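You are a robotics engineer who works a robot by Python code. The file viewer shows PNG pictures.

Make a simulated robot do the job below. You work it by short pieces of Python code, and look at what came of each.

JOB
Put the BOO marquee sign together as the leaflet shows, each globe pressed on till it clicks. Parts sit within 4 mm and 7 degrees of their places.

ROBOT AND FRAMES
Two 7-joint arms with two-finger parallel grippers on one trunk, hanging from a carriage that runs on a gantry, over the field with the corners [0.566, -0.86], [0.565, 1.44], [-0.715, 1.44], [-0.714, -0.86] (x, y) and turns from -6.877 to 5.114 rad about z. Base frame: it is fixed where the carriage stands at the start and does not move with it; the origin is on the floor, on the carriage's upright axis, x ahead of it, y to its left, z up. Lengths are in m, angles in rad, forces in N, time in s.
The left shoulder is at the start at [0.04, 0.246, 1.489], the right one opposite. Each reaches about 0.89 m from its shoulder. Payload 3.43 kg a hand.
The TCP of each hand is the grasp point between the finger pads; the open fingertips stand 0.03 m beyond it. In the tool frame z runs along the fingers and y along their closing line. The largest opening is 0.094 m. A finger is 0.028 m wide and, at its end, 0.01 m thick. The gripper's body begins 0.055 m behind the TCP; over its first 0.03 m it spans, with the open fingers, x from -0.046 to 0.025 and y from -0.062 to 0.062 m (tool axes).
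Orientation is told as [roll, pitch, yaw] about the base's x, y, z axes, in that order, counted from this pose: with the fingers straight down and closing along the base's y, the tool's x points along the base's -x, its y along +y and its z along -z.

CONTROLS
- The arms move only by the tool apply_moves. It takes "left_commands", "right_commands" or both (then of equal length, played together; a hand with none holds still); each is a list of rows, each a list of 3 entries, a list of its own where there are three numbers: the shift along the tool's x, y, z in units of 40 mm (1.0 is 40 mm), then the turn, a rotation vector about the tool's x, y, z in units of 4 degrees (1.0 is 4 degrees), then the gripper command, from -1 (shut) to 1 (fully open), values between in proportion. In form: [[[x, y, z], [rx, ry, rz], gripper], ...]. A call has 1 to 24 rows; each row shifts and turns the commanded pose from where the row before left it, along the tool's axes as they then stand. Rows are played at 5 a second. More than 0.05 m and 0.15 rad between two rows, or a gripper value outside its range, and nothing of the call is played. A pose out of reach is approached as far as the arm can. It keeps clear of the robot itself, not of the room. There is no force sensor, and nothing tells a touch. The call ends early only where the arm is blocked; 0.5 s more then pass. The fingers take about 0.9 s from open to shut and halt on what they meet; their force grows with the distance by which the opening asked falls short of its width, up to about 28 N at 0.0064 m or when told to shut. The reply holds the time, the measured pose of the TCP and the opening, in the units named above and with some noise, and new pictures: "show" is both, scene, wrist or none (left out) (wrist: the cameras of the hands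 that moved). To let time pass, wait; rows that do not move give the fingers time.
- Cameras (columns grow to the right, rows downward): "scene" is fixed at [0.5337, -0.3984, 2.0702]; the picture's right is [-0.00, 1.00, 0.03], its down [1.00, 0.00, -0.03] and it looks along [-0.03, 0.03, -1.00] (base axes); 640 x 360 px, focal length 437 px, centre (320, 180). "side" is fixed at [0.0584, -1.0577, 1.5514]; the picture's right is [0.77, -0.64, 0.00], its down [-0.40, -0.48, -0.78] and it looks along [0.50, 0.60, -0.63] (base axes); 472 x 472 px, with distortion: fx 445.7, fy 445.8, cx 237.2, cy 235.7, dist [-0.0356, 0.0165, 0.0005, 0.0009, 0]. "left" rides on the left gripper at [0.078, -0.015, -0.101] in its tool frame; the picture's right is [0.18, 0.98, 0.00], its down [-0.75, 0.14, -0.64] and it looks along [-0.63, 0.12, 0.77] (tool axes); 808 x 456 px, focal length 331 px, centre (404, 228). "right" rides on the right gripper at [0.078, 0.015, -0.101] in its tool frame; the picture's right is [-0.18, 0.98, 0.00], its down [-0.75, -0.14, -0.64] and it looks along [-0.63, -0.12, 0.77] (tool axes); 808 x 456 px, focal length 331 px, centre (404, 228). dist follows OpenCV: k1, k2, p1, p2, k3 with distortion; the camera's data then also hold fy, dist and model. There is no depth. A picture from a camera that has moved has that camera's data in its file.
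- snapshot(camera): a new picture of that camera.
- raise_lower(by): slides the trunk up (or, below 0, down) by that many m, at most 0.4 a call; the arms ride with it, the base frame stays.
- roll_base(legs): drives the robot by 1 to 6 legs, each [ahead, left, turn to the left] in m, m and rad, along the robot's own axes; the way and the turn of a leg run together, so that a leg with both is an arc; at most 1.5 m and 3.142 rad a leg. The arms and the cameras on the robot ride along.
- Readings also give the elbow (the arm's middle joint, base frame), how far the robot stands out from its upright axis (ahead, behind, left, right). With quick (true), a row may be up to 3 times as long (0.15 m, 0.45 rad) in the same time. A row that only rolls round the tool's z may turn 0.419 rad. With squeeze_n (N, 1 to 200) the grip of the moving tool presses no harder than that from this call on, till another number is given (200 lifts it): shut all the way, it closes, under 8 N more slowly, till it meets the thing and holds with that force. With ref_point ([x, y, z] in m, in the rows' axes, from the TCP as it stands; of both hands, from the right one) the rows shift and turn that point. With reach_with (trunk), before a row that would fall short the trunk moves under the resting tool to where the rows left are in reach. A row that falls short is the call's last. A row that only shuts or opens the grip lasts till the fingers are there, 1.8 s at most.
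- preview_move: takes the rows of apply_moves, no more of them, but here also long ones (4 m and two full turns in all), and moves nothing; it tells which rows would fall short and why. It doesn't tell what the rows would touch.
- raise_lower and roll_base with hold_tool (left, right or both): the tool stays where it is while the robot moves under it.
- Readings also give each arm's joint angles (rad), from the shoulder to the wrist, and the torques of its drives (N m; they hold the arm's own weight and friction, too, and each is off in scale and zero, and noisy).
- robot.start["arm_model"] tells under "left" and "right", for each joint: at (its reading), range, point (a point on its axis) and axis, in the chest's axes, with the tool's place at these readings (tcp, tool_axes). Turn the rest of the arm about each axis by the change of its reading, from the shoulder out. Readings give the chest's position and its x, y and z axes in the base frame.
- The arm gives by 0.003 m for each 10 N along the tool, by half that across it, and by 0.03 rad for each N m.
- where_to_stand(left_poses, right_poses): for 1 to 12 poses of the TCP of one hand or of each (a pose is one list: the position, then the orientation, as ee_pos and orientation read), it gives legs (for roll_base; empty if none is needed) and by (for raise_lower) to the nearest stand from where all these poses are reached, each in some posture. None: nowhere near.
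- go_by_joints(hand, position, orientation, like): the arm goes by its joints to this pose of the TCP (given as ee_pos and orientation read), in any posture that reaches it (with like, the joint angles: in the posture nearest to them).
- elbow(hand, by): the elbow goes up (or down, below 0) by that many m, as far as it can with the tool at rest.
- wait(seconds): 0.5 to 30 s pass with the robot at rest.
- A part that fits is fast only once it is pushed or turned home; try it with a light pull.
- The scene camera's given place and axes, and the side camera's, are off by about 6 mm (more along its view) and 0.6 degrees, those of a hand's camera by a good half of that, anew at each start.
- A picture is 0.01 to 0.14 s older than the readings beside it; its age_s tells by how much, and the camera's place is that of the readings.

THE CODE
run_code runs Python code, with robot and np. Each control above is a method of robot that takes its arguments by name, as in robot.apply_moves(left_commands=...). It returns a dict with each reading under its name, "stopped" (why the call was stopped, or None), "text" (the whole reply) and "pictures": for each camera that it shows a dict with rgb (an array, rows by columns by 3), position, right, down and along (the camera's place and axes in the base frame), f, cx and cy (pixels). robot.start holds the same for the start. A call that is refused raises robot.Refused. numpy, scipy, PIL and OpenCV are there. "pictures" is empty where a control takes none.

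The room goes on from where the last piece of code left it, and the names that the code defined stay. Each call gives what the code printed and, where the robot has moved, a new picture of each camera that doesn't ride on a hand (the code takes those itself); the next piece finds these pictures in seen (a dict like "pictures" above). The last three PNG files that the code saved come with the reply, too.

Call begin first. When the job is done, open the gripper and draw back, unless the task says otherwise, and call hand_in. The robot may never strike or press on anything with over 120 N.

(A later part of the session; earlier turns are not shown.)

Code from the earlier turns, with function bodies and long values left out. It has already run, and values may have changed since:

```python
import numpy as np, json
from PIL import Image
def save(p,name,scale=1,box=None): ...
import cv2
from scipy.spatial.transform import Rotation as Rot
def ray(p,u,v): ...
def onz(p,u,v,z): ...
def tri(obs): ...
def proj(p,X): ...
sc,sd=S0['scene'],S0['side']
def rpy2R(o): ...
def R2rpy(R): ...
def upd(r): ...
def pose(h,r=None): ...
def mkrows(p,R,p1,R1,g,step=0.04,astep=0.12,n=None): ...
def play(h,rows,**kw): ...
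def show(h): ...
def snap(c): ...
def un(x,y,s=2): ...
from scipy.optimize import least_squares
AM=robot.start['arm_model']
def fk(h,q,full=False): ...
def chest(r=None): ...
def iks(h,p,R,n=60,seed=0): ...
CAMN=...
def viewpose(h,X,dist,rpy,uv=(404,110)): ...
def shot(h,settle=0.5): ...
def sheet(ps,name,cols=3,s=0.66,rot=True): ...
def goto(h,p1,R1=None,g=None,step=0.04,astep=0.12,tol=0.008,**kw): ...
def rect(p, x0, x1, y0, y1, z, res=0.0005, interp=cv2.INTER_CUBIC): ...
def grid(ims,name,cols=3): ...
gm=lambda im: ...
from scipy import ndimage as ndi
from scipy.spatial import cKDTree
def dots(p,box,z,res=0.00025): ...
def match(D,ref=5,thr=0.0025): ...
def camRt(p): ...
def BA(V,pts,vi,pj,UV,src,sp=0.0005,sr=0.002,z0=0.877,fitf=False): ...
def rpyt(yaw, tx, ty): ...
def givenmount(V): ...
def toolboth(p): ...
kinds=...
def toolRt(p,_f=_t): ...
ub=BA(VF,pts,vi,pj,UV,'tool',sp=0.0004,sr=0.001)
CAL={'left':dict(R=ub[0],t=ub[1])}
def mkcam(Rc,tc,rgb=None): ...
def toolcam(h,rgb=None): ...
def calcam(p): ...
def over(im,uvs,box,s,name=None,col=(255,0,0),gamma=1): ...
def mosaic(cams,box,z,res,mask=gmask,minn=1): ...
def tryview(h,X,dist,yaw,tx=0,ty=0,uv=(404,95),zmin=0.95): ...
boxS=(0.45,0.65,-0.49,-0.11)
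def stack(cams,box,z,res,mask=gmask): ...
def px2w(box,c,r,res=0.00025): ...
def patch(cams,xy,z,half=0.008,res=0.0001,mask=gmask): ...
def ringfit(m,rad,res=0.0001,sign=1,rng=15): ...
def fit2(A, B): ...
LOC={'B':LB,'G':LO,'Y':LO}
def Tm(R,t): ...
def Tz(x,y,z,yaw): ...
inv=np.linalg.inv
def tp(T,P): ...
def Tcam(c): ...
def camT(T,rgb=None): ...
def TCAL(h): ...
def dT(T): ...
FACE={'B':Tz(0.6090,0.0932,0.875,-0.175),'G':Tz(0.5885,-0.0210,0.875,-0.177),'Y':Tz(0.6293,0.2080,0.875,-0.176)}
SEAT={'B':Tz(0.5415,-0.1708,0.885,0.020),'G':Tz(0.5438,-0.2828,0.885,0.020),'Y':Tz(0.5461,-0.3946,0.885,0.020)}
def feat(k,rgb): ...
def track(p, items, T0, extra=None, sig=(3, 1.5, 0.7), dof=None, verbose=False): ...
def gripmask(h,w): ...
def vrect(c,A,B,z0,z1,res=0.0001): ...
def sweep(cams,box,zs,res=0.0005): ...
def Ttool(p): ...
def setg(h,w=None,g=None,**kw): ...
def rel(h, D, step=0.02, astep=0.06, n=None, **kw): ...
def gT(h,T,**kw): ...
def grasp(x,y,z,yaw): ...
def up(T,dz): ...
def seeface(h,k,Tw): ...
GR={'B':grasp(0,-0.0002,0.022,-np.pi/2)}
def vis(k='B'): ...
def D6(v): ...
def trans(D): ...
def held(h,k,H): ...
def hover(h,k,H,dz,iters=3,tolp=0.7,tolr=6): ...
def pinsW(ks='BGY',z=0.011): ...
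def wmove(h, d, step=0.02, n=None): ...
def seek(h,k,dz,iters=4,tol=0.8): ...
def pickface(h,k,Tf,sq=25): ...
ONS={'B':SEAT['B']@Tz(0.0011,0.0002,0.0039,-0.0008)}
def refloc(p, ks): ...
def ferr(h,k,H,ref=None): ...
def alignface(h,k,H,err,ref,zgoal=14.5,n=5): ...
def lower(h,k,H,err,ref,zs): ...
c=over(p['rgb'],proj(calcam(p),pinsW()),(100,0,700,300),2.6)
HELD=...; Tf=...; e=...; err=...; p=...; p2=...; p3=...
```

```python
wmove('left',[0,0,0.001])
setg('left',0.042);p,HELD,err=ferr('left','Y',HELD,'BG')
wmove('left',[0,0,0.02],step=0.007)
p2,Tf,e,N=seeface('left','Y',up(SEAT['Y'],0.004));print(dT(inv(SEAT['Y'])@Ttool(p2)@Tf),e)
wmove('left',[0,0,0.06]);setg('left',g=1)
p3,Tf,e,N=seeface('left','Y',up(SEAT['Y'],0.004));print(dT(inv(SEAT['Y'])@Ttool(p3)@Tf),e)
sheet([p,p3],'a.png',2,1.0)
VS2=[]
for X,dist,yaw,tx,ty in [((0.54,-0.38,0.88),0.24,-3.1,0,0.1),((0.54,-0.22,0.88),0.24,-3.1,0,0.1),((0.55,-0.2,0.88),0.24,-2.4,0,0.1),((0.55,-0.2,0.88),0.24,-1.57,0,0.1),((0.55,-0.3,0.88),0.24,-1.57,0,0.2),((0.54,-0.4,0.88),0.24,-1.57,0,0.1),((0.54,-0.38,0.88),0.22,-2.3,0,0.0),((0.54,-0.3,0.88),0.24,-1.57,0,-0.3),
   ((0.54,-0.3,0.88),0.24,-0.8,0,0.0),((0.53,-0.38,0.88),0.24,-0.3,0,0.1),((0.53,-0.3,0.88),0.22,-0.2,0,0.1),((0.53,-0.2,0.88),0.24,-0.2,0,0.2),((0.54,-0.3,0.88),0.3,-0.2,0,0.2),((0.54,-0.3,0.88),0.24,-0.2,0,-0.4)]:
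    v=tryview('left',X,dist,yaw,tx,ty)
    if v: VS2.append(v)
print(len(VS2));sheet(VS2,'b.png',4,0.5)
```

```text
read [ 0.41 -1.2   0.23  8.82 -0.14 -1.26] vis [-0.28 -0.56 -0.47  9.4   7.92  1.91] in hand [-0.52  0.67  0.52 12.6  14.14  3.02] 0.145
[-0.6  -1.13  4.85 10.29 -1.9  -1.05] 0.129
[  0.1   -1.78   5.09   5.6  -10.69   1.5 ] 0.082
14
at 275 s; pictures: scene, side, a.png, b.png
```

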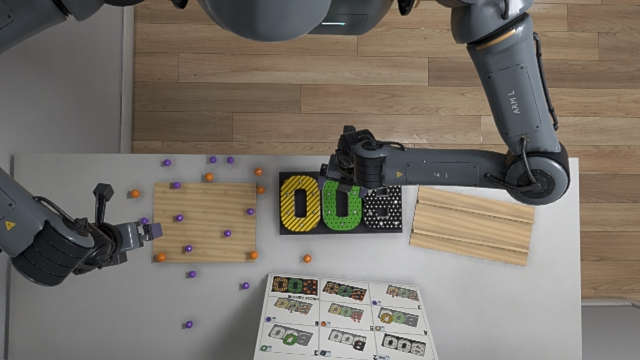

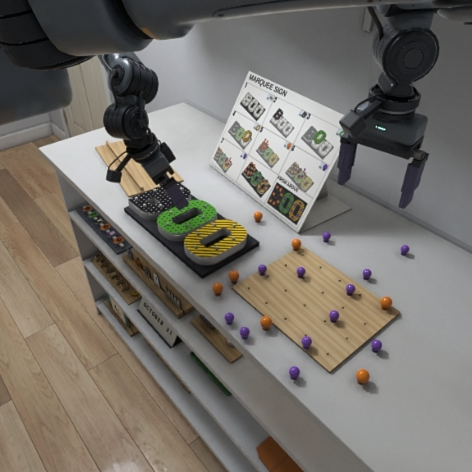

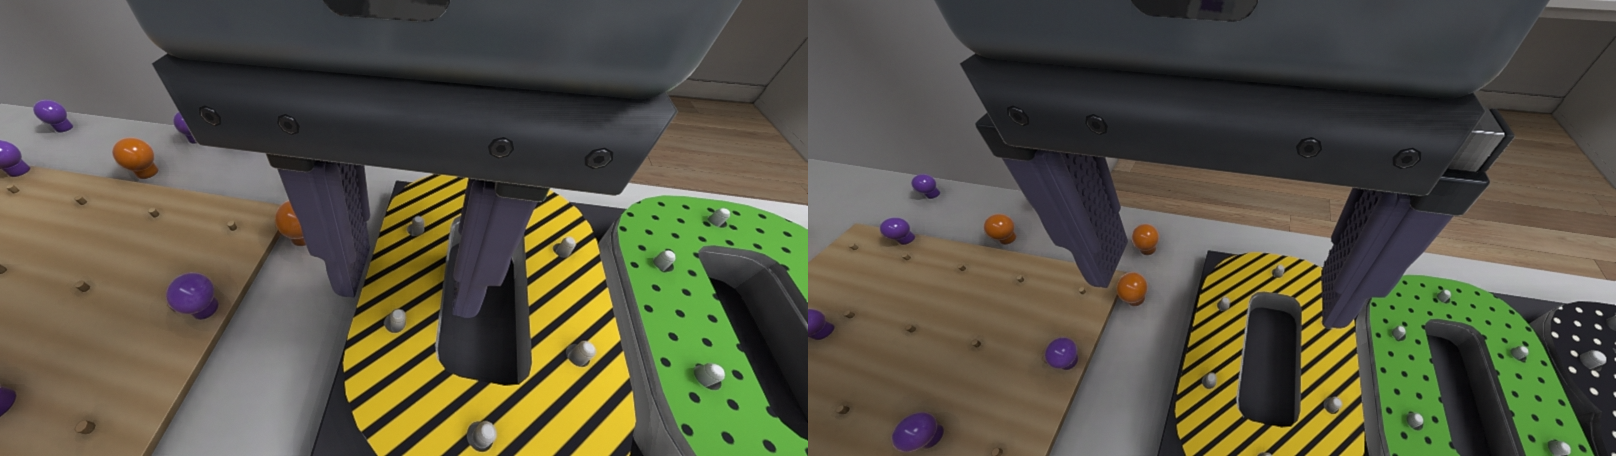

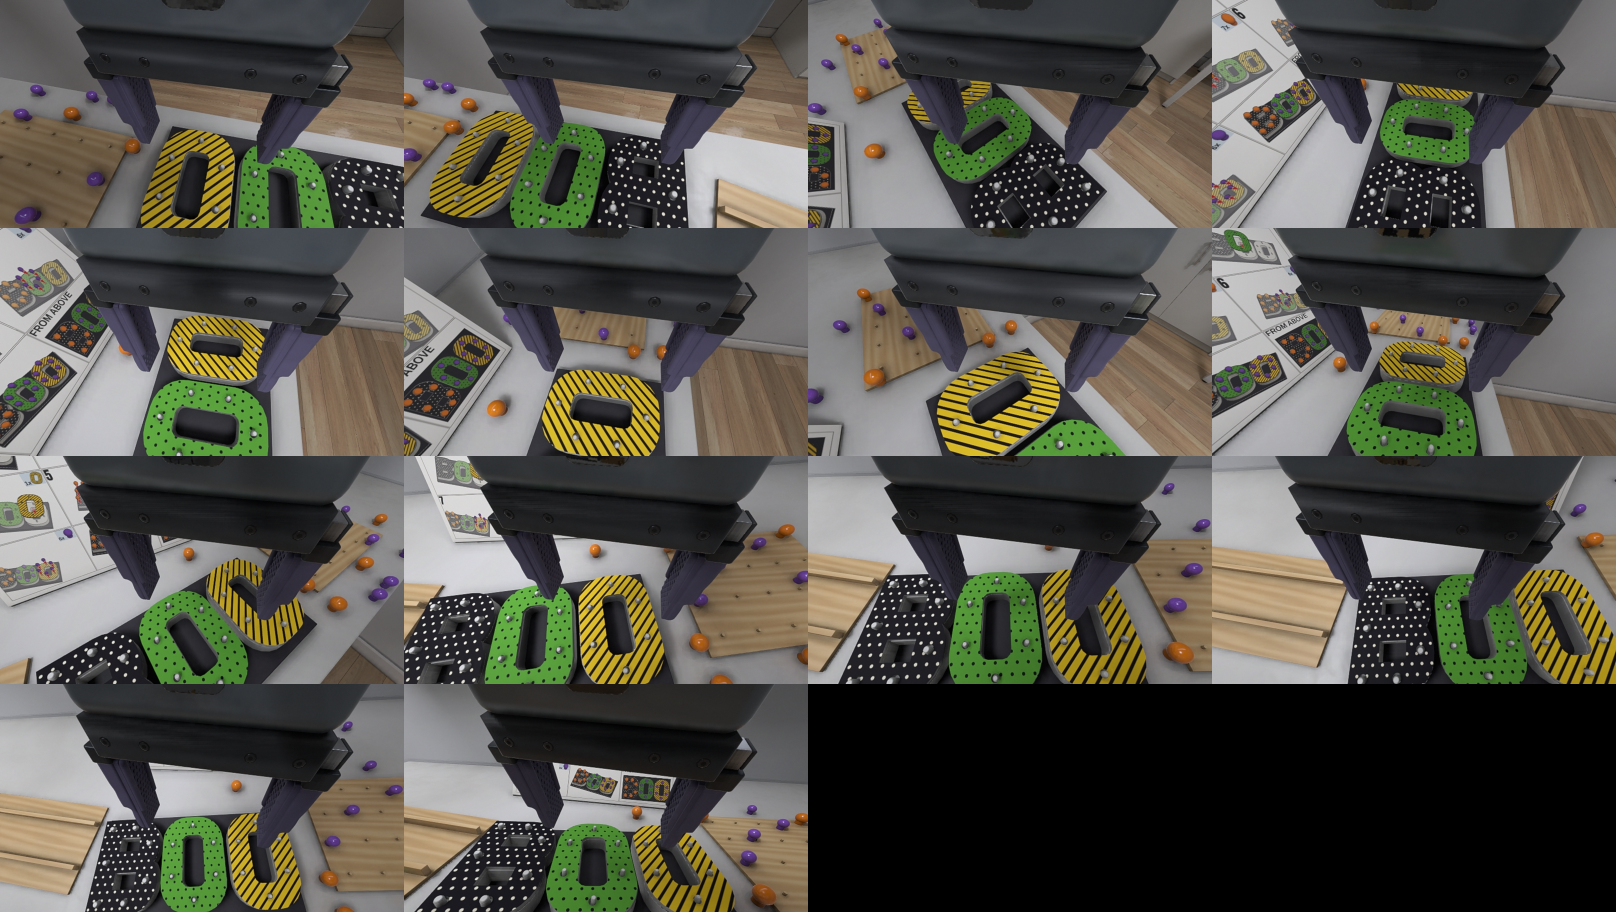

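```python
DL={}
Pw=ub[3];kk=np.array(kinds)
DL['B']=tp(inv(FACE['B']),Pw[kk=='w']);DL['G']=tp(inv(FACE['G']),Pw[kk=='g'])
for k in 'BG':
    P=DL[k];P[:,2]=0;rows=np.round(P[:,0]/0.01105);print(k,len(P),np.polyfit(rows,P[:,0],1))
def facedots(p,k,Tcw,TF,thr=0.003):
    c=camT(inv(TF)@Tcw,p['rgb']);d=[e for e in dots(c,(-0.08,0.08,-0.058,0.058),0) if e[0]==('w' if k=='B' else 'g')]
    if len(d)<4: return np.zeros((0,3)),np.zeros((0,2))
    X=np.array([e[1] for e in d]);uv=np.array([e[2] for e in d]);T=cKDTree(DL[k]);dd,j=T.query(X);ok=dd<0.0045
    if ok.sum()<4: return np.zeros((0,3)),np.zeros((0,2))
    off=np.median(DL[k][j[ok]]-X[ok],0);dd,j=T.query(X+off);ok=dd<0.001
    ok&=(uv[:,0]>6)&(uv[:,0]<801)&(uv[:,1]>6)&(uv[:,1]<449)
    return DL[k][j[ok]],uv[ok]
def pcam(Xc): return Xc[...,:2]/Xc[...,2:]*331.2+[404,228]
def X6(v): return Tm(Rot.from_rotvec(v[3:]).as_matrix(),v[:3])
O2=[]
for i,p in enumerate(VS2):
    Tc=Ttool(p)@TCAL('left');O2.append({k:facedots(p,k,Tc,ONS[k]) for k in 'BG'})
print([(len(o['B'][0]),len(o['G'][0])) for o in O2])
TT=[Ttool(p) for p in VS2]
def f(x):
    Fs={'B':ONS['B']@X6(x[:6]),'G':ONS['G']@X6(x[6:12])};r=[]
    for i,o in enumerate(O2):
        e=x[12+6*i:18+6*i];Ti=inv(TT[i]@X6(e)@TCAL('left'));r.append(e/np.r_[[0.0004]*3,[0.001]*3])
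        for k in 'BG': r.append(((pcam(tp(Ti@Fs[k],o[k][0]))-o[k][1])/0.1).ravel())
    return np.concatenate(r)
s=least_squares(f,np.zeros(12+6*len(VS2)),loss='soft_l1',x_scale=1e-3);print(np.median(np.abs(s.fun))*0.1)
ONS['B']=ONS['B']@X6(s.x[:6]);ONS['G']=ONS['G']@X6(s.x[6:12])
for k in 'BG': print(k,dT(inv(SEAT[k])@ONS[k]))
CS2=[camT(TT[i]@X6(s.x[12+6*i:18+6*i])@TCAL('left'),VS2[i]['rgb']) for i in range(len(VS2))]
good=[i for i,o in enumerate(O2) if len(o['B'][0])+len(o['G'][0])>=15];print(good,(s.x[12:].reshape(-1,6).std(0)*1000))
Image.fromarray(mosaic([CS2[i] for i in good],boxS,ONS['G'][2,3],0.00025)).save('a.png')
PIN2={};ims=[]
for k in 'BGY':
    o=[]
    for xy in pinsW(k)[:,:2]:
        bb=None
        for z in np.arange(0.8945,0.8981,0.0005):
            m=patch([CS2[i] for i in good],xy,z);n=len(m);m=m.mean(0);m=m/m[70:90,70:90].mean();b=ringfit(m,np.arange(0.0014,0.0034,0.0002),rng=12)
            if bb is None or b[0]>bb[0][0]: bb=(b,z,m)
        b,z,m=bb;o.append(xy+b[2:]);print(k,n,round(z,4),np.round(b,4));ims.append(np.clip(m*220,0,255).astype(np.uint8))
    PIN2[k]=np.array(o)
grid(ims,'b.png',7)
```

```text
B 87 [ 0.011  -0.0001]
G 66 [0.011 0.   ]
[(27, 33), (53, 50), (55, 52), (46, 56), (0, 47), (0, 0), (0, 11), (0, 55), (19, 50), (52, 48), (67, 56), (71, 45), (76, 62), (64, 54)]
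0.03244596292518054
B [1.42 0.22 4.41 0.8  0.43 0.53]
G [ 0.09  1.29  4.33  0.69  0.61 -0.28]
[0, 1, 2, 3, 4, 7, 8, 9, 10, 11, 12, 13] [0.2167 0.2202 0.3347 0.8273 0.8126 0.7899]
B 4 0.8965 [0.204  0.0032 0.0004 0.0005]
B 5 0.8965 [0.2031 0.0032 0.0004 0.0007]
B 8 0.897 [0.1994 0.0032 0.0002 0.0002]
B 5 0.8965 [0.2198 0.0032 0.0002 0.0006]
B 9 0.8965 [0.2098 0.0032 0.0001 0.0006]
B 3 0.8965 [ 0.2136  0.0032 -0.      0.0006]
B 5 0.8965 [ 0.2169  0.0032 -0.0002  0.0008]
G 8 0.8965 [0.1807 0.002  0.     0.0002]
G 10 0.8965 [0.1893 0.002  0.0003 0.0001]
G 9 0.8965 [0.1808 0.002  0.0003 0.0002]
G 9 0.8965 [0.1921 0.002  0.     0.0002]
G 11 0.8965 [0.1858 0.0022 0.0001 0.0004]
G 6 0.8965 [0.1836 0.002  0.0002 0.0002]
Y 6 0.895 [ 0.1539  0.002   0.0006 -0.0012]
Y 9 0.8965 [ 0.1698  0.002   0.0002 -0.0003]
Y 7 0.8955 [ 0.153   0.002   0.0004 -0.0008]
Y 10 0.8965 [ 0.1667  0.002  -0.0001 -0.0002]
Y 8 0.8965 [ 0.1541  0.002  -0.     -0.    ]
Y 9 0.8965 [ 0.1639  0.002   0.0002 -0.    ]
at 275 s; pictures: a.png, b.png
```

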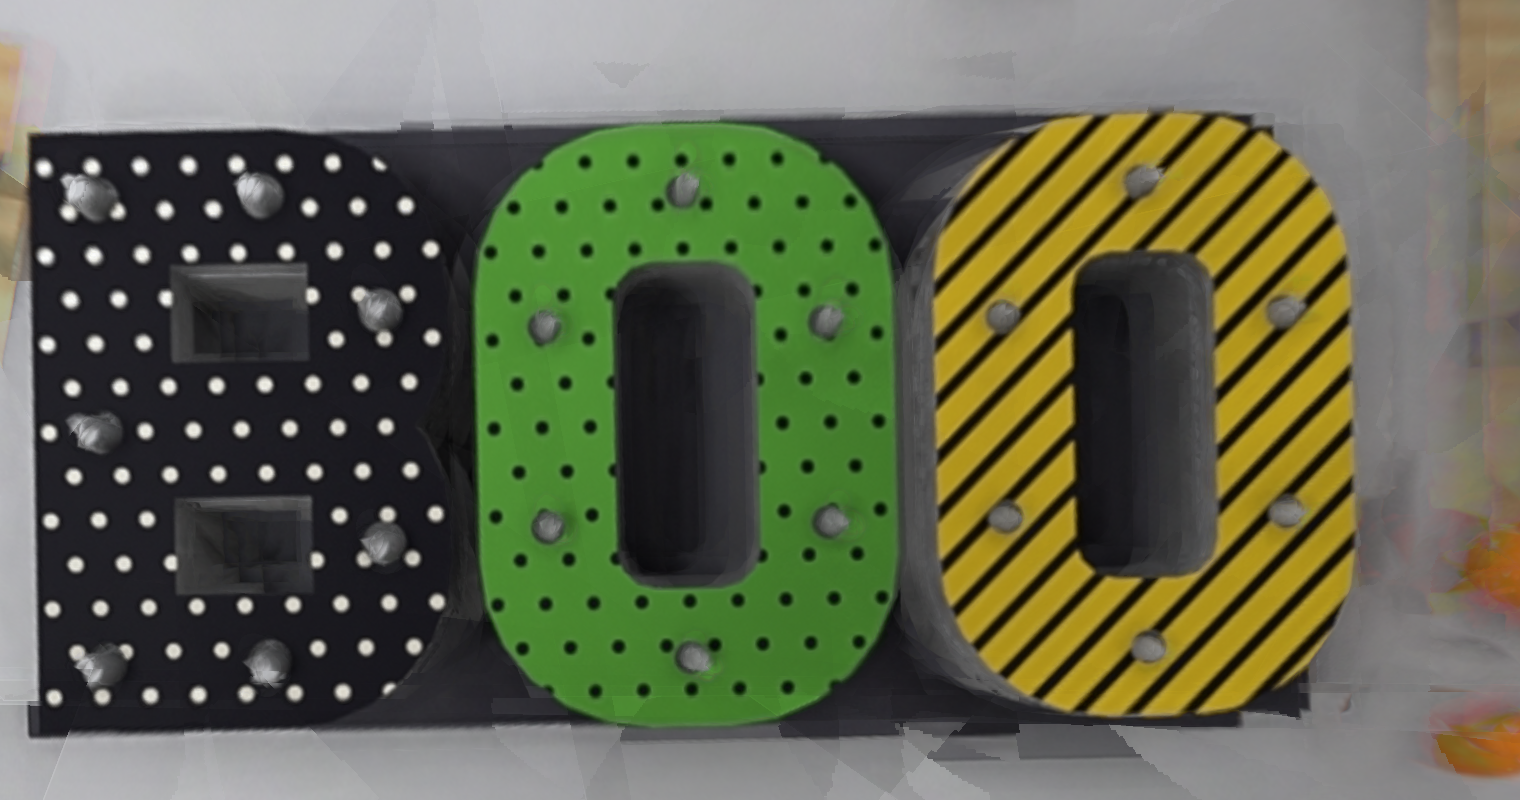

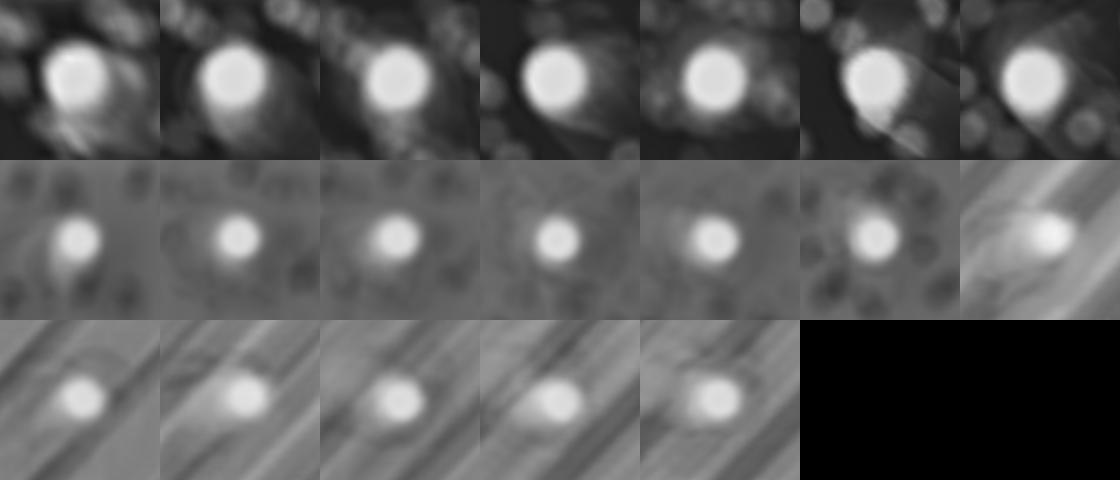

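```python
CG=[CS2[i] for i in good]
def patchc(cams,xy,z,half=0.008,res=0.0001):
    s=stack(cams,(xy[0]-half+res/2,xy[0]+half,xy[1]-half+res/2,xy[1]+half),z,res)[...,2];return s[~np.isnan(s).any(axis=(1,2))]
for k in 'BGY':
    o=[]
    for xy in pinsW(k)[:,:2]:
        m=patchc(CG,xy,0.8965).mean(0);m=m/m[70:90,70:90].mean();b=ringfit(m,np.arange(0.0014,0.0034,0.0001),rng=12);o.append(xy+b[2:])
    PIN2[k]=np.array(o);th,t,e=fit2(LOC[k],PIN2[k]);print(k,round(th,4),t.round(5),(e*1000).round(2).tolist())
for z in np.arange(0.8875,0.8915,0.0005):
    s=stack(CG,(0.48,0.61,-0.44,-0.35),z,0.0004)[...,0];m=np.nanmean(s,0);gy,gx=np.gradient(m);print(round(z,4),round(float(np.nanmean(gx**2+gy**2)),1),end='; ')
# globes in the scene picture
def blobs(rgb,kind,amin=8):
    hsv=cv2.cvtColor(rgb,cv2.COLOR_RGB2HSV_FULL).astype(float);H=hsv[...,0]*360/256;S=hsv[...,1]/255;V=hsv[...,2]/255
    m=((H>10)&(H<34)&(S>0.68)&(V>0.25)) if kind=='o' else ((H>255)&(H<295)&(S>0.42)&(V>0.15))
    m=ndi.binary_fill_holes(m);lab,n=ndi.label(m);out=[]
    for i in range(1,n+1):
        yy,xx=np.nonzero(lab==i)
        if len(yy)>=amin: out.append((xx.mean(),yy.mean(),len(yy)))
    return out
print()
for k in 'BGY': print(k,SEAT[k][:2,3],proj(sc,SEAT[k][:3,3]))
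print(onz(sc,100+723/3,130+218/3,0.885),onz(sc,100+602/3,130+219/3,0.885))
for kind in 'op':
    for u,v,a in blobs(sc['rgb'],kind,20): print(kind,round(u,1),round(v,1),a,onz(sc,u,v,0.87).round(3))
```

```text
B 0.0195 [ 0.5417 -0.1702] [[0.26, -0.04], [0.18, 0.16], [0.15, -0.16], [0.01, 0.03], [-0.05, -0.04], [-0.24, -0.1], [-0.32, 0.15]]
G 0.0177 [ 0.544  -0.2825] [[-0.06, 0.0], [0.06, -0.13], [0.22, -0.02], [-0.19, -0.09], [0.02, 0.06], [-0.06, 0.18]]
Y 0.0185 [ 0.5462 -0.3948] [[-0.11, -0.05], [0.09, -0.05], [0.2, -0.0], [-0.16, -0.03], [-0.05, 0.12], [0.04, 0.02]]
0.8875 226.2; 0.888 277.6; 0.8885 322.8; 0.889 350.4; 0.8895 351.6; 0.89 326.1; 0.8905 282.0; 0.891 230.9; 0.8915 182.2; 
B [ 0.5415 -0.1708] [390.8011 194.7347]
G [ 0.5438 -0.2828] [349.7679 195.5858]
Y [ 0.5461 -0.3946] [308.5769 196.4417]
[ 0.563  -0.3067  0.885 ] [ 0.5638 -0.416   0.885 ]
o 208.5 176.5 32 [ 0.492 -0.667  0.87 ]
o 259.5 190.0 24 [ 0.529 -0.529  0.87 ]
o 134.9 193.1 35 [ 0.537 -0.865  0.87 ]
o 252.9 254.7 41 [ 0.705 -0.546  0.87 ]
o 160.8 256.8 45 [ 0.709 -0.794  0.87 ]
o 306.2 258.5 21 [ 0.716 -0.401  0.87 ]
p 212.6 159.3 29 [ 0.445 -0.657  0.87 ]
p 229.8 159.7 26 [ 0.446 -0.61   0.87 ]
p 166.7 162.4 27 [ 0.454 -0.781  0.87 ]
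p 176.3 184.6 27 [ 0.514 -0.754  0.87 ]
p 249.9 211.1 22 [ 0.586 -0.555  0.87 ]
p 179.1 217.5 29 [ 0.603 -0.746  0.87 ]
p 143.8 220.6 32 [ 0.612 -0.84   0.87 ]
p 227.1 232.9 22 [ 0.645 -0.616  0.87 ]
p 188.2 248.1 25 [ 0.686 -0.721  0.87 ]
p 191.8 273.8 28 [ 0.755 -0.711  0.87 ]
p 245.3 285.3 28 [ 0.787 -0.566  0.87 ]
p 188.5 324.2 30 [ 0.891 -0.718  0.87 ]
at 275 s; pictures: none, as the robot has not moved
```

```python
PINS={k:np.c_[PIN2[k],np.full(len(PIN2[k]),0.8965)] for k in 'BGY'}
ZF=0.8893
GO=[(0.697,-0.378),(0.51,-0.506),(0.46,-0.51),(0.686,-0.523),(0.473,-0.644),(0.69,-0.771),(0.518,-0.842)]
GP=[(0.567,-0.532),(0.427,-0.587),(0.426,-0.634),(0.626,-0.593),(0.768,-0.543),(0.667,-0.698),(0.584,-0.723),(0.495,-0.731),(0.435,-0.758),(0.736,-0.688),(0.593,-0.817),(0.872,-0.695)]
def ik1(h,p,R,q0):
    rg=np.array(AM[h]['range']);mid=rg.mean(1);hw=(rg[:,1]-rg[:,0])/2
    def f(q):
        a,B=fk(h,q);return np.r_[(a-p)*10,Rot.from_matrix(R.T@B).as_rotvec()*2,0.03*((q-mid)/hw)**3]
    s=least_squares(f,np.clip(q0,rg[:,0]+.01,rg[:,1]-.01),bounds=(rg[:,0],rg[:,1]),max_nfev=60)
    return (np.min(np.minimum(s.x-rg[:,0],rg[:,1]-s.x)) if np.linalg.norm(s.fun[:6])<0.01 else -1),s.x
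q0=np.array([1.2,0.7,-1.9,1.5,-1.0,-0.2,1.0])
T_=[(0.484,-0.136,0.93),(0.6,-0.134,0.93),(0.486,-0.283,1.0),(0.6,-0.39,0.93)]+[(x,y,0.895) for x,y in GO]+[(0.435,-0.758,0.895),(0.768,-0.543,0.895),(0.593,-0.817,0.895),(0.872,-0.695,0.895)]
for c in [(0.18,-0.2,1.42),(0.2,-0.15,1.38),(0.22,-0.2,1.40),(0.2,-0.25,1.42),(0.25,-0.3,1.42),(0.33,-0.35,1.40)]:
    print(c,[round(float(ik1('right',np.array(t)-c,rpy2R([0,0,1.2]),q0)[0]),2) for t in T_])
```

```text
(0.18, -0.2, 1.42) [0.28, 0.29, 0.35, 0.37, 0.38, 0.43, 0.46, 0.41, 0.56, 0.48, 0.55, 0.73, 0.39, 0.48, -1.0]
(0.2, -0.15, 1.38) [0.32, 0.34, 0.21, 0.34, 0.37, 0.4, 0.4, 0.38, 0.58, 0.42, 0.5, 0.79, 0.37, 0.43, -1.0]
(0.22, -0.2, 1.4) [0.27, 0.3, 0.27, 0.35, 0.38, 0.41, 0.37, 0.4, 0.54, 0.42, 0.58, 0.71, 0.39, 0.48, -1.0]
(0.2, -0.25, 1.42) [0.19, 0.18, 0.34, 0.37, 0.37, 0.41, 0.42, 0.4, 0.55, 0.44, 0.58, 0.68, 0.38, 0.49, -1.0]
(0.25, -0.3, 1.42) [0.04, 0.06, 0.3, 0.35, 0.37, 0.38, 0.37, 0.4, 0.42, 0.45, 0.68, 0.5, 0.39, 0.53, 0.0]
(0.33, -0.35, 1.4) [-1.0, -1.0, 0.09, 0.33, 0.34, 0.3, 0.24, 0.37, 0.2, 0.45, 0.51, 0.27, 0.38, 0.61, 0.39]
at 275 s; pictures: none, as the robot has not moved
```

```python
goto('left',[0.5,-0.2,1.12],rpy2R([0,0,-0.8]))
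goto('left',[0.46,-0.02,1.22],rpy2R([0,0,-0.8]));show('left')
goto('right',[0.55,-0.74,1.19],rpy2R([0,0,0.8]))
r=upd(robot.roll_base(legs=[[0.04,0.215,0]]));r=upd(robot.raise_lower(by=-0.07));print(r['text'])
```

```text
NOT REACHED left [ 0.46 -0.02  1.22] err 0.0057 0.008 ['left hand out of reach, approached as far as the arm can: row 6 (row 6: joint 3, 5 at its end (1 is at the shoulder); short by 0.009 m and 0.0 rad)']
left [0.4613, -0.0248, 1.2173] [-0.001, -0.003, -0.793] w 0.0939 q [2.435, 1.463, -2.498, 2.396, -1.463, 0.007, 1.679] elb [0.2614, 0.1739, 1.5154] t 279.2
time_s: 284.1
left_ee_pos: [0.5053, 0.1863, 1.1482]
left_orientation: [0.001, -0.005, -0.799]
left_gripper_width: 0.0939
left_joint angles: [2.402, 1.466, -2.459, 2.396, -1.47, 0.005, 1.679]
left_joint torques: [9.0, -8.97, 7.04, -1.63, -0.03, -0.11, 0.06]
left_elbow: [0.3067, 0.3904, 1.4453]
right_ee_pos: [0.5919, -0.5291, 1.1214]
right_orientation: [0.002, -0.001, 0.798]
right_gripper_width: 0.0939
right_joint angles: [1.918, 1.114, -2.107, 2.114, -1.304, 0.017, 1.724]
right_joint torques: [13.41, -4.35, 8.75, 0.33, -0.03, 0.12, -0.11]
right_elbow: [0.4043, -0.7325, 1.4613]
trunk travel left (down, up): [-0.65, 0.131]
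robot x, y, heading: [0.2019, -0.1911, -0.008]
stands out: [0.448, 0.094, 0.655, 0.617]
chest position: [0.2036, -0.1904, 1.4187]
chest axes: [[0.9999, -0.0128, 0.0001], [0.0128, 0.9999, 0.0], [-0.0001, 0.0, 1.0]]
at 284 s; pictures: scene, side
```

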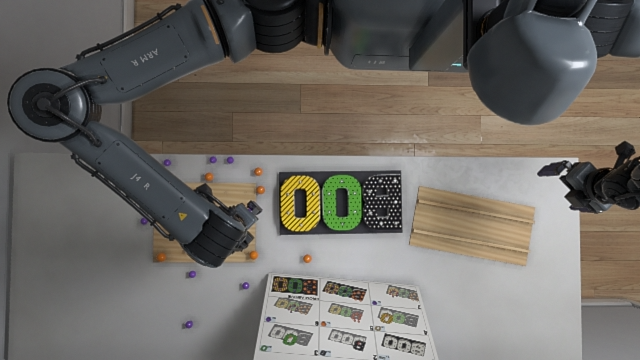

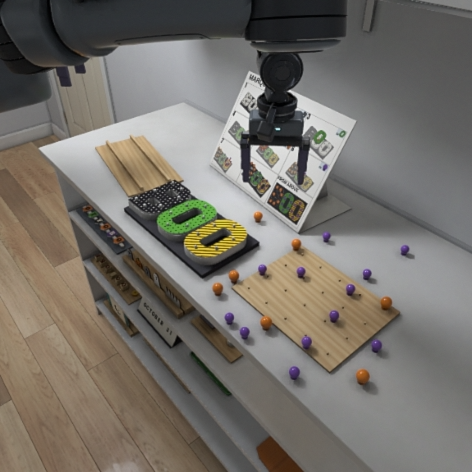

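```python
VR=[]
L=[((0.54,-0.28),0.26,1.57,0,0.1),((0.54,-0.25),0.22,0.9,0,0.1),((0.53,-0.27),0.24,0.2,0,0.1),((0.53,-0.27),0.24,0.2,0,-0.4),((0.53,-0.25),0.24,0.3,0.35,0.1),((0.53,-0.25),0.24,0.3,-0.35,0.1),((0.53,-0.25),0.24,0.6,0,0.45),
   ((0.54,-0.24),0.24,1.57,0,0.5),((0.54,-0.26),0.24,1.57,0,-0.4),((0.54,-0.25),0.24,1.57,0.35,0.1),((0.54,-0.25),0.24,1.57,-0.35,0.1),((0.54,-0.2),0.21,1.57,0,0.1),((0.54,-0.25),0.22,2.3,0,0.1),((0.54,-0.25),0.24,2.3,0,0.5),
   ((0.54,-0.25),0.22,3.1,0,0.1),((0.54,-0.25),0.24,3.1,0,0.5),((0.54,-0.25),0.24,3.1,0.35,0.2),((0.54,-0.25),0.24,3.1,-0.35,0.2),((0.54,-0.27),0.22,3.8,0,0.1),((0.54,-0.27),0.22,4.4,0,0.2),((0.54,-0.28),0.22,3.5,0,0.2),((0.54,-0.28),0.3,2.6,0,0.1),((0.54,-0.28),0.22,1.9,0,0.1)]
for X,dist,yaw,tx,ty in L:
    v=tryview('right',(*X,0.889),dist,yaw,tx,ty,zmin=0.965)
    if v: VR.append(v)
print(len(VR));sheet(VR,'a.png',5,0.4);show('right')
```

```text
skip 0.2 0 -0.4 [ 0.486 -0.28   1.008] [ 0.391 -0.3    1.238] right hand would fall short: row 1, 2 (row 1: joint 5, 7 at its end (1 is at the shoulder)
skip 0.3 0.35 0.1 [ 0.534 -0.205  1.008] [ 0.532 -0.116  1.241] right hand would fall short: row 2 (row 2: joint 5, 7 at its end (1 is at the shoulder); s
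21
right [0.5357, -0.2575, 0.9964] [0.001, 0.105, 1.902] w 0.0939 q [1.543, 0.195, -2.061, 1.967, -1.225, -0.227, 1.407] elb [0.5774, -0.4813, 1.3899] t 330.8
at 331 s; pictures: scene, side, a.png
```

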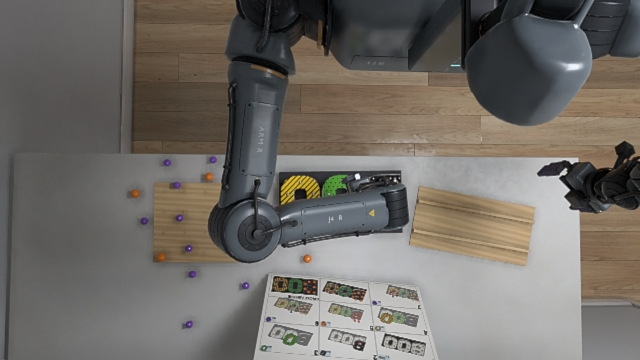

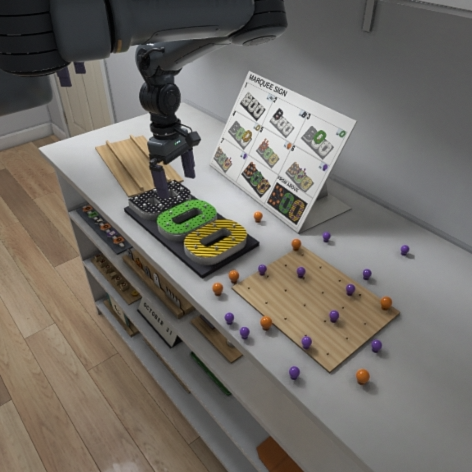

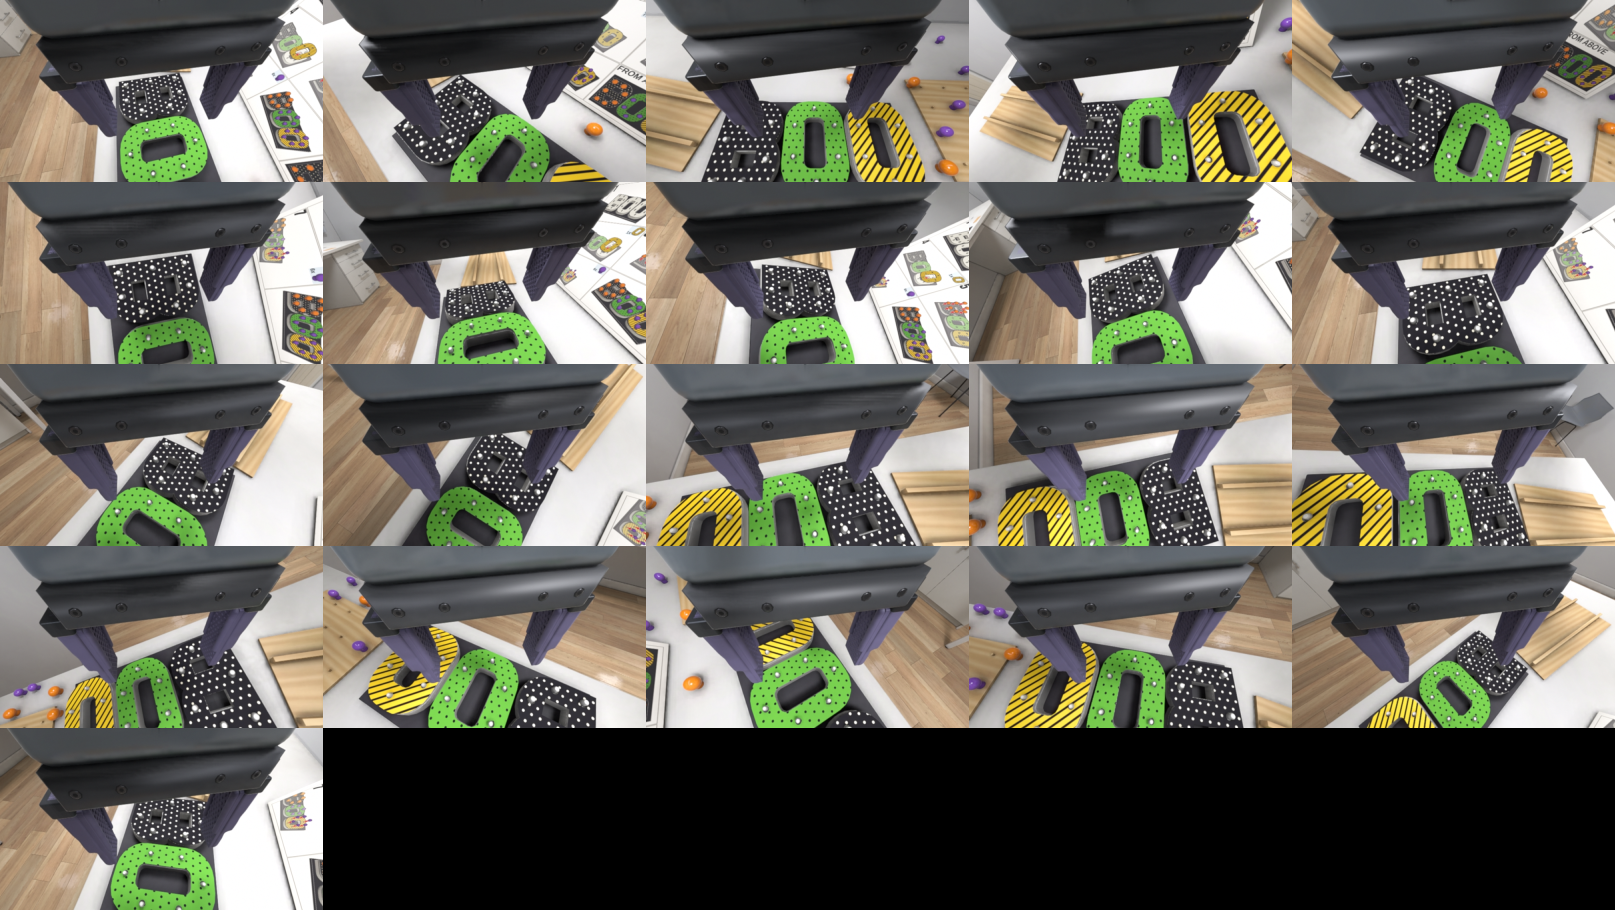

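```python
Rg,tg=givenmount(VR);CAMN['right']['R']=Rg
CAL['right']=dict(R=Rg.copy(),t=CAMN['right']['t'].copy())
PLACED={}   # (letter,index) -> radius
def occl(c,h,w,heldc=None):
    m=gripmask(h,w).astype(np.uint8)
    def ball(X,r):
        d=(np.asarray(X)-c['position'])@c['along']
        if d<0.02: return
        a=np.arange(24)*np.pi/12;n=np.asarray(X)-c['position'];n/=np.linalg.norm(n);e1=np.cross(n,[1,0.3,0.1]);e1/=np.linalg.norm(e1);e2=np.cross(n,e1)
        uv=proj(c,X+r*(np.cos(a)[:,None]*e1+np.sin(a)[:,None]*e2))
        if np.abs(uv).max()<5000: cv2.fillConvexPoly(m,np.round(uv).astype(np.int32),1)
    for k in 'BGY':
        for i,P in enumerate(PINS[k]):
            for dz in(-0.007,-0.0035,0): ball(P+[0,0,dz],0.006 if k=='B' else 0.0046)
            if (k,i) in PLACED:
                for dz in (-0.004,0.002): ball(P+[0,0,dz],0.011 if k=='B' else 0.009)
                ball(P+[0,0,0.0125],0.016 if k=='B' else 0.013)
    if heldc is not None:
        ball(heldc,0.015);ball(heldc-[0,0,0.01],0.011);ball(heldc-[0,0,0.017],0.011)
    return m>0
def facedots2(p,k,Tcw,bad,search=0.004):
    TF=ONS[k];c=camT(inv(TF)@Tcw,p['rgb']);bx=(-0.085,0.085,-0.062,0.062);res=0.00025
    if (tp(inv(Tcw)@TF,DL[k])[:,2]<0.03).any(): return np.zeros((0,3)),np.zeros((0,2))
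    im=rect(c,*bx,0,res).astype(np.float32);cm=dict(c);cm['rgb']=(~bad).astype(np.uint8)*255;vis=rect(cm,*bx,0,res,cv2.INTER_LINEAR)>250
    vis=cv2.erode(vis.astype(np.uint8),cv2.getStructuringElement(cv2.MORPH_ELLIPSE,(23,23)))>0
    g=im.mean(2) if k=='B' else -im[...,1]
    a=cv2.GaussianBlur(g,(0,0),3.5);b=cv2.GaussianBlur(g,(0,0),6.0);R=(a-b)
    if k=='G': R=R/np.maximum(-b,30)*150
    rc=np.c_[(bx[1]-DL[k][:,0])/res,(bx[3]-DL[k][:,1])/res];n=int(search/res)
    ok=vis[np.round(rc[:,0]).astype(int),np.round(rc[:,1]).astype(int)]
    if ok.sum()<3: return np.zeros((0,3)),np.zeros((0,2))
    ri=np.round(rc[ok]).astype(int);S=sum(np.clip(R[r-n:r+n+1,c_-n:c_+n+1],-15,15) for r,c_ in ri);o=np.array(np.unravel_index(S.argmax(),S.shape))-n
    Ps=[];UVs=[];amp=[]
    for P,(r,c_) in zip(DL[k][ok],ri+o):
        w=R[r-5:r+6,c_-5:c_+6];i,j=np.unravel_index(w.argmax(),w.shape)
        if i in(0,10) or j in(0,10) or w[i,j]<4: continue
        r+=i-5;c_+=j-5
        if not vis[r,c_]: continue
        dr=0.5*(R[r-1,c_]-R[r+1,c_])/(R[r-1,c_]-2*R[r,c_]+R[r+1,c_]);dc=0.5*(R[r,c_-1]-R[r,c_+1])/(R[r,c_-1]-2*R[r,c_]+R[r,c_+1])
        Ps.append(P);UVs.append(proj(c,[bx[1]-(r+dr)*res,bx[3]-(c_+dc)*res,0]));amp.append(w[i,j])
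    if not Ps: return np.zeros((0,3)),np.zeros((0,2))
    amp=np.array(amp);ok=amp>0.45*np.median(amp)
    return tp(TF,np.array(Ps))[ok],np.array(UVs)[ok]
def alldots(p,Tt,heldc=None,search=0.004):
    h=p['h'];Tc=Tt@TCAL(h);bad=occl(camT(Tc),h,p['r'][h+'_gripper_width'],heldc);o=[facedots2(p,k,Tc,bad,search) for k in 'BG']
    return np.vstack([a for a,b in o]),np.vstack([b for a,b in o])
for rep in range(2):
    TT=[Ttool(p) for p in VR];OR=[alldots(p,T,search=0.005) for p,T in zip(VR,TT)];print([len(o[0]) for o in OR])
    def f(x):
        C=TCAL('right')@X6(x[:6]);r=[x[6:12]/np.r_[[0.001]*3,[0.002]*3]]
        for i,o in enumerate(OR):
            e=x[12+6*i:18+6*i];Ti=inv(Tm(np.eye(3),[0.54,-0.25,0.89])@X6(x[6:12])@Tm(np.eye(3),[-0.54,0.25,-0.89])@TT[i]@X6(e)@C);r.append(e/np.r_[[0.0004]*3,[0.001]*3]);r.append(((pcam(tp(Ti,o[0]))-o[1])/0.15).ravel())
        return np.concatenate(r)
    s=least_squares(f,np.zeros(12+6*len(VR)),loss='soft_l1',x_scale=1e-3);print(np.median(np.abs(s.fun))*0.15,np.percentile(np.abs(s.fun),95)*0.15,s.x[:12]*1000,s.x[12:].reshape(-1,6).std(0)*1000)
    C=TCAL('right')@X6(s.x[:6]);CAL['right']=dict(R=C[:3,:3],t=C[:3,3]);print(CAL['right'],np.sqrt(np.diag(inv(s.jac.T@s.jac)))[:12]*1000)
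F=np.array([[x,y,0.03] for x in(-0.014,0.014) for y in (-0.047,0.047,-0.057,0.057)])
over(VR[8]['rgb'],proj(toolcam('right'),F),(230,100,580,260),4.5,'a.png',gamma=0.8)
```

```text
given mount [ 0.0779  0.015  -0.1027] [0.0007 0.001  0.001 ] [0.0012 0.0016 0.001 ] [0.0002 0.     0.0008]
[75, 65, 45, 45, 47, 57, 56, 56, 75, 34, 58, 41, 49, 49, 70, 72, 49, 27, 57, 62, 67]
0.043430466442785594 1.0100150616941772 [-0.2987  4.6571  5.8454  2.9151  3.3921 -1.8948  0.5075 -0.1413 -0.8879  1.8639  0.0145 -0.2628] [ 5.4816  1.9723  3.5064  9.5438 37.0355  3.0599]
{'R': array([[-0.181 , -0.7557, -0.6294],
       [ 0.9835, -0.1403, -0.1143],
       [-0.0019, -0.6397,  0.7687]]), 't': array([ 0.0709,  0.0134, -0.0995])} [0.1892 0.33   0.5482 0.5287 0.7509 1.027  0.1558 0.1642 0.6047 0.5112 0.5061 1.1427]
[50, 26, 39, 46, 42, 10, 57, 33, 25, 15, 16, 33, 20, 39, 23, 28, 31, 36, 27, 55, 36]
0.028932010080424675 0.10769241285315616 [ 0.477  -0.5952  1.071  -0.2708 -1.6182  0.9418  0.6259 -0.      0.3196  0.4668  0.3276  0.8556] [0.3463 0.3691 0.3468 0.438  0.3093 0.4991]
{'R': array([[-0.1827, -0.7554, -0.6293],
       [ 0.9832, -0.1412, -0.1159],
       [-0.0013, -0.6399,  0.7685]]), 't': array([ 0.0705,  0.0138, -0.0983])} [0.1848 0.2709 0.3661 0.6213 0.8619 1.212  0.1227 0.1357 0.4124 0.611  0.6279 1.3256]
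at 331 s; pictures: a.png
```

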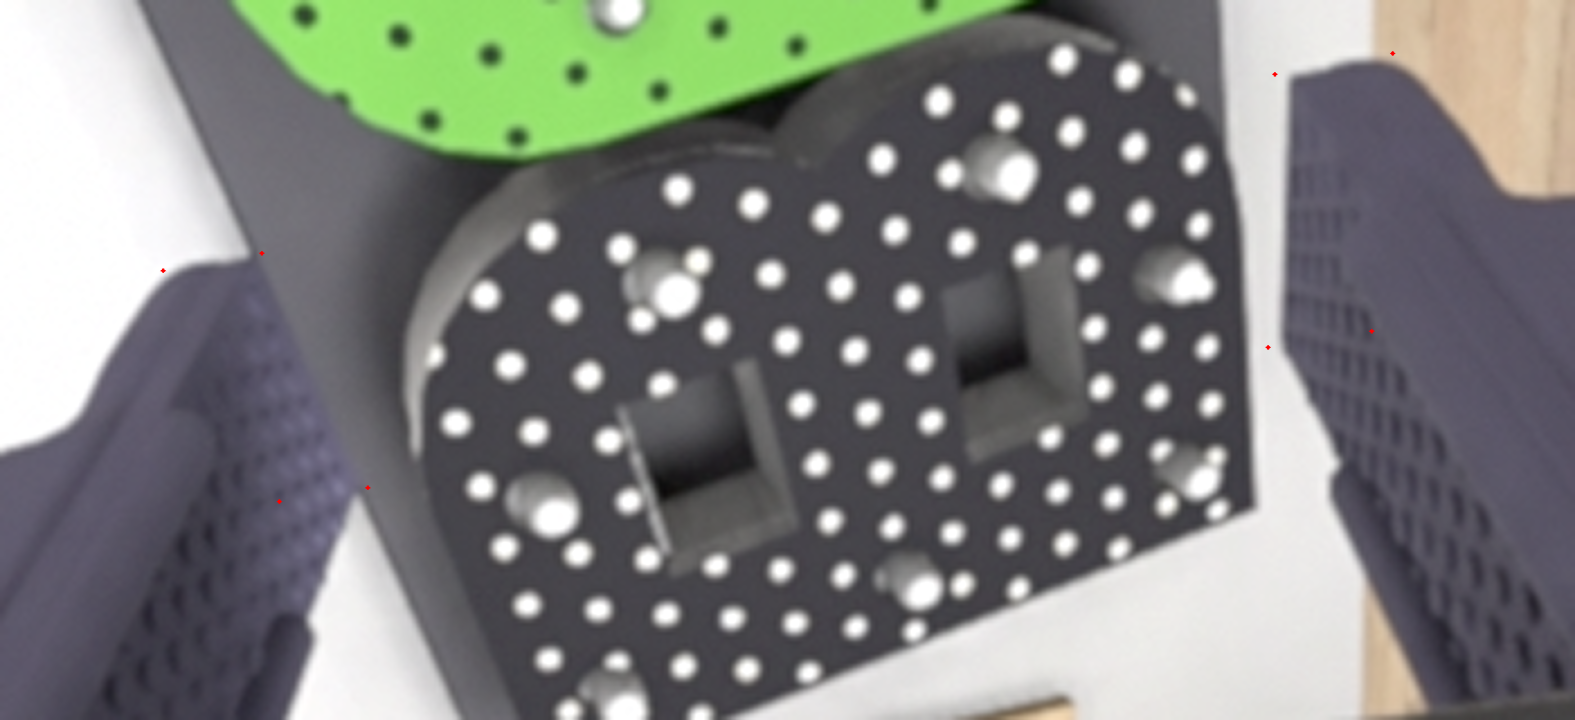

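```python
ims=[]
for i in (1,5,9,14):
    p=VR[i];Tt=Ttool(p);P,uv=alldots(p,Tt);c=p['rgb'].copy();bad=occl(camT(Tt@TCAL('right')),'right',0.094);c[bad]=c[bad]//2+np.array([0,0,60],np.uint8);print(len(P))
    ims.append(over(c,uv,(200,0,610,280),2))
grid(ims,'a.png',2)
```

```text
19
8
0
3
at 331 s; pictures: a.png
```

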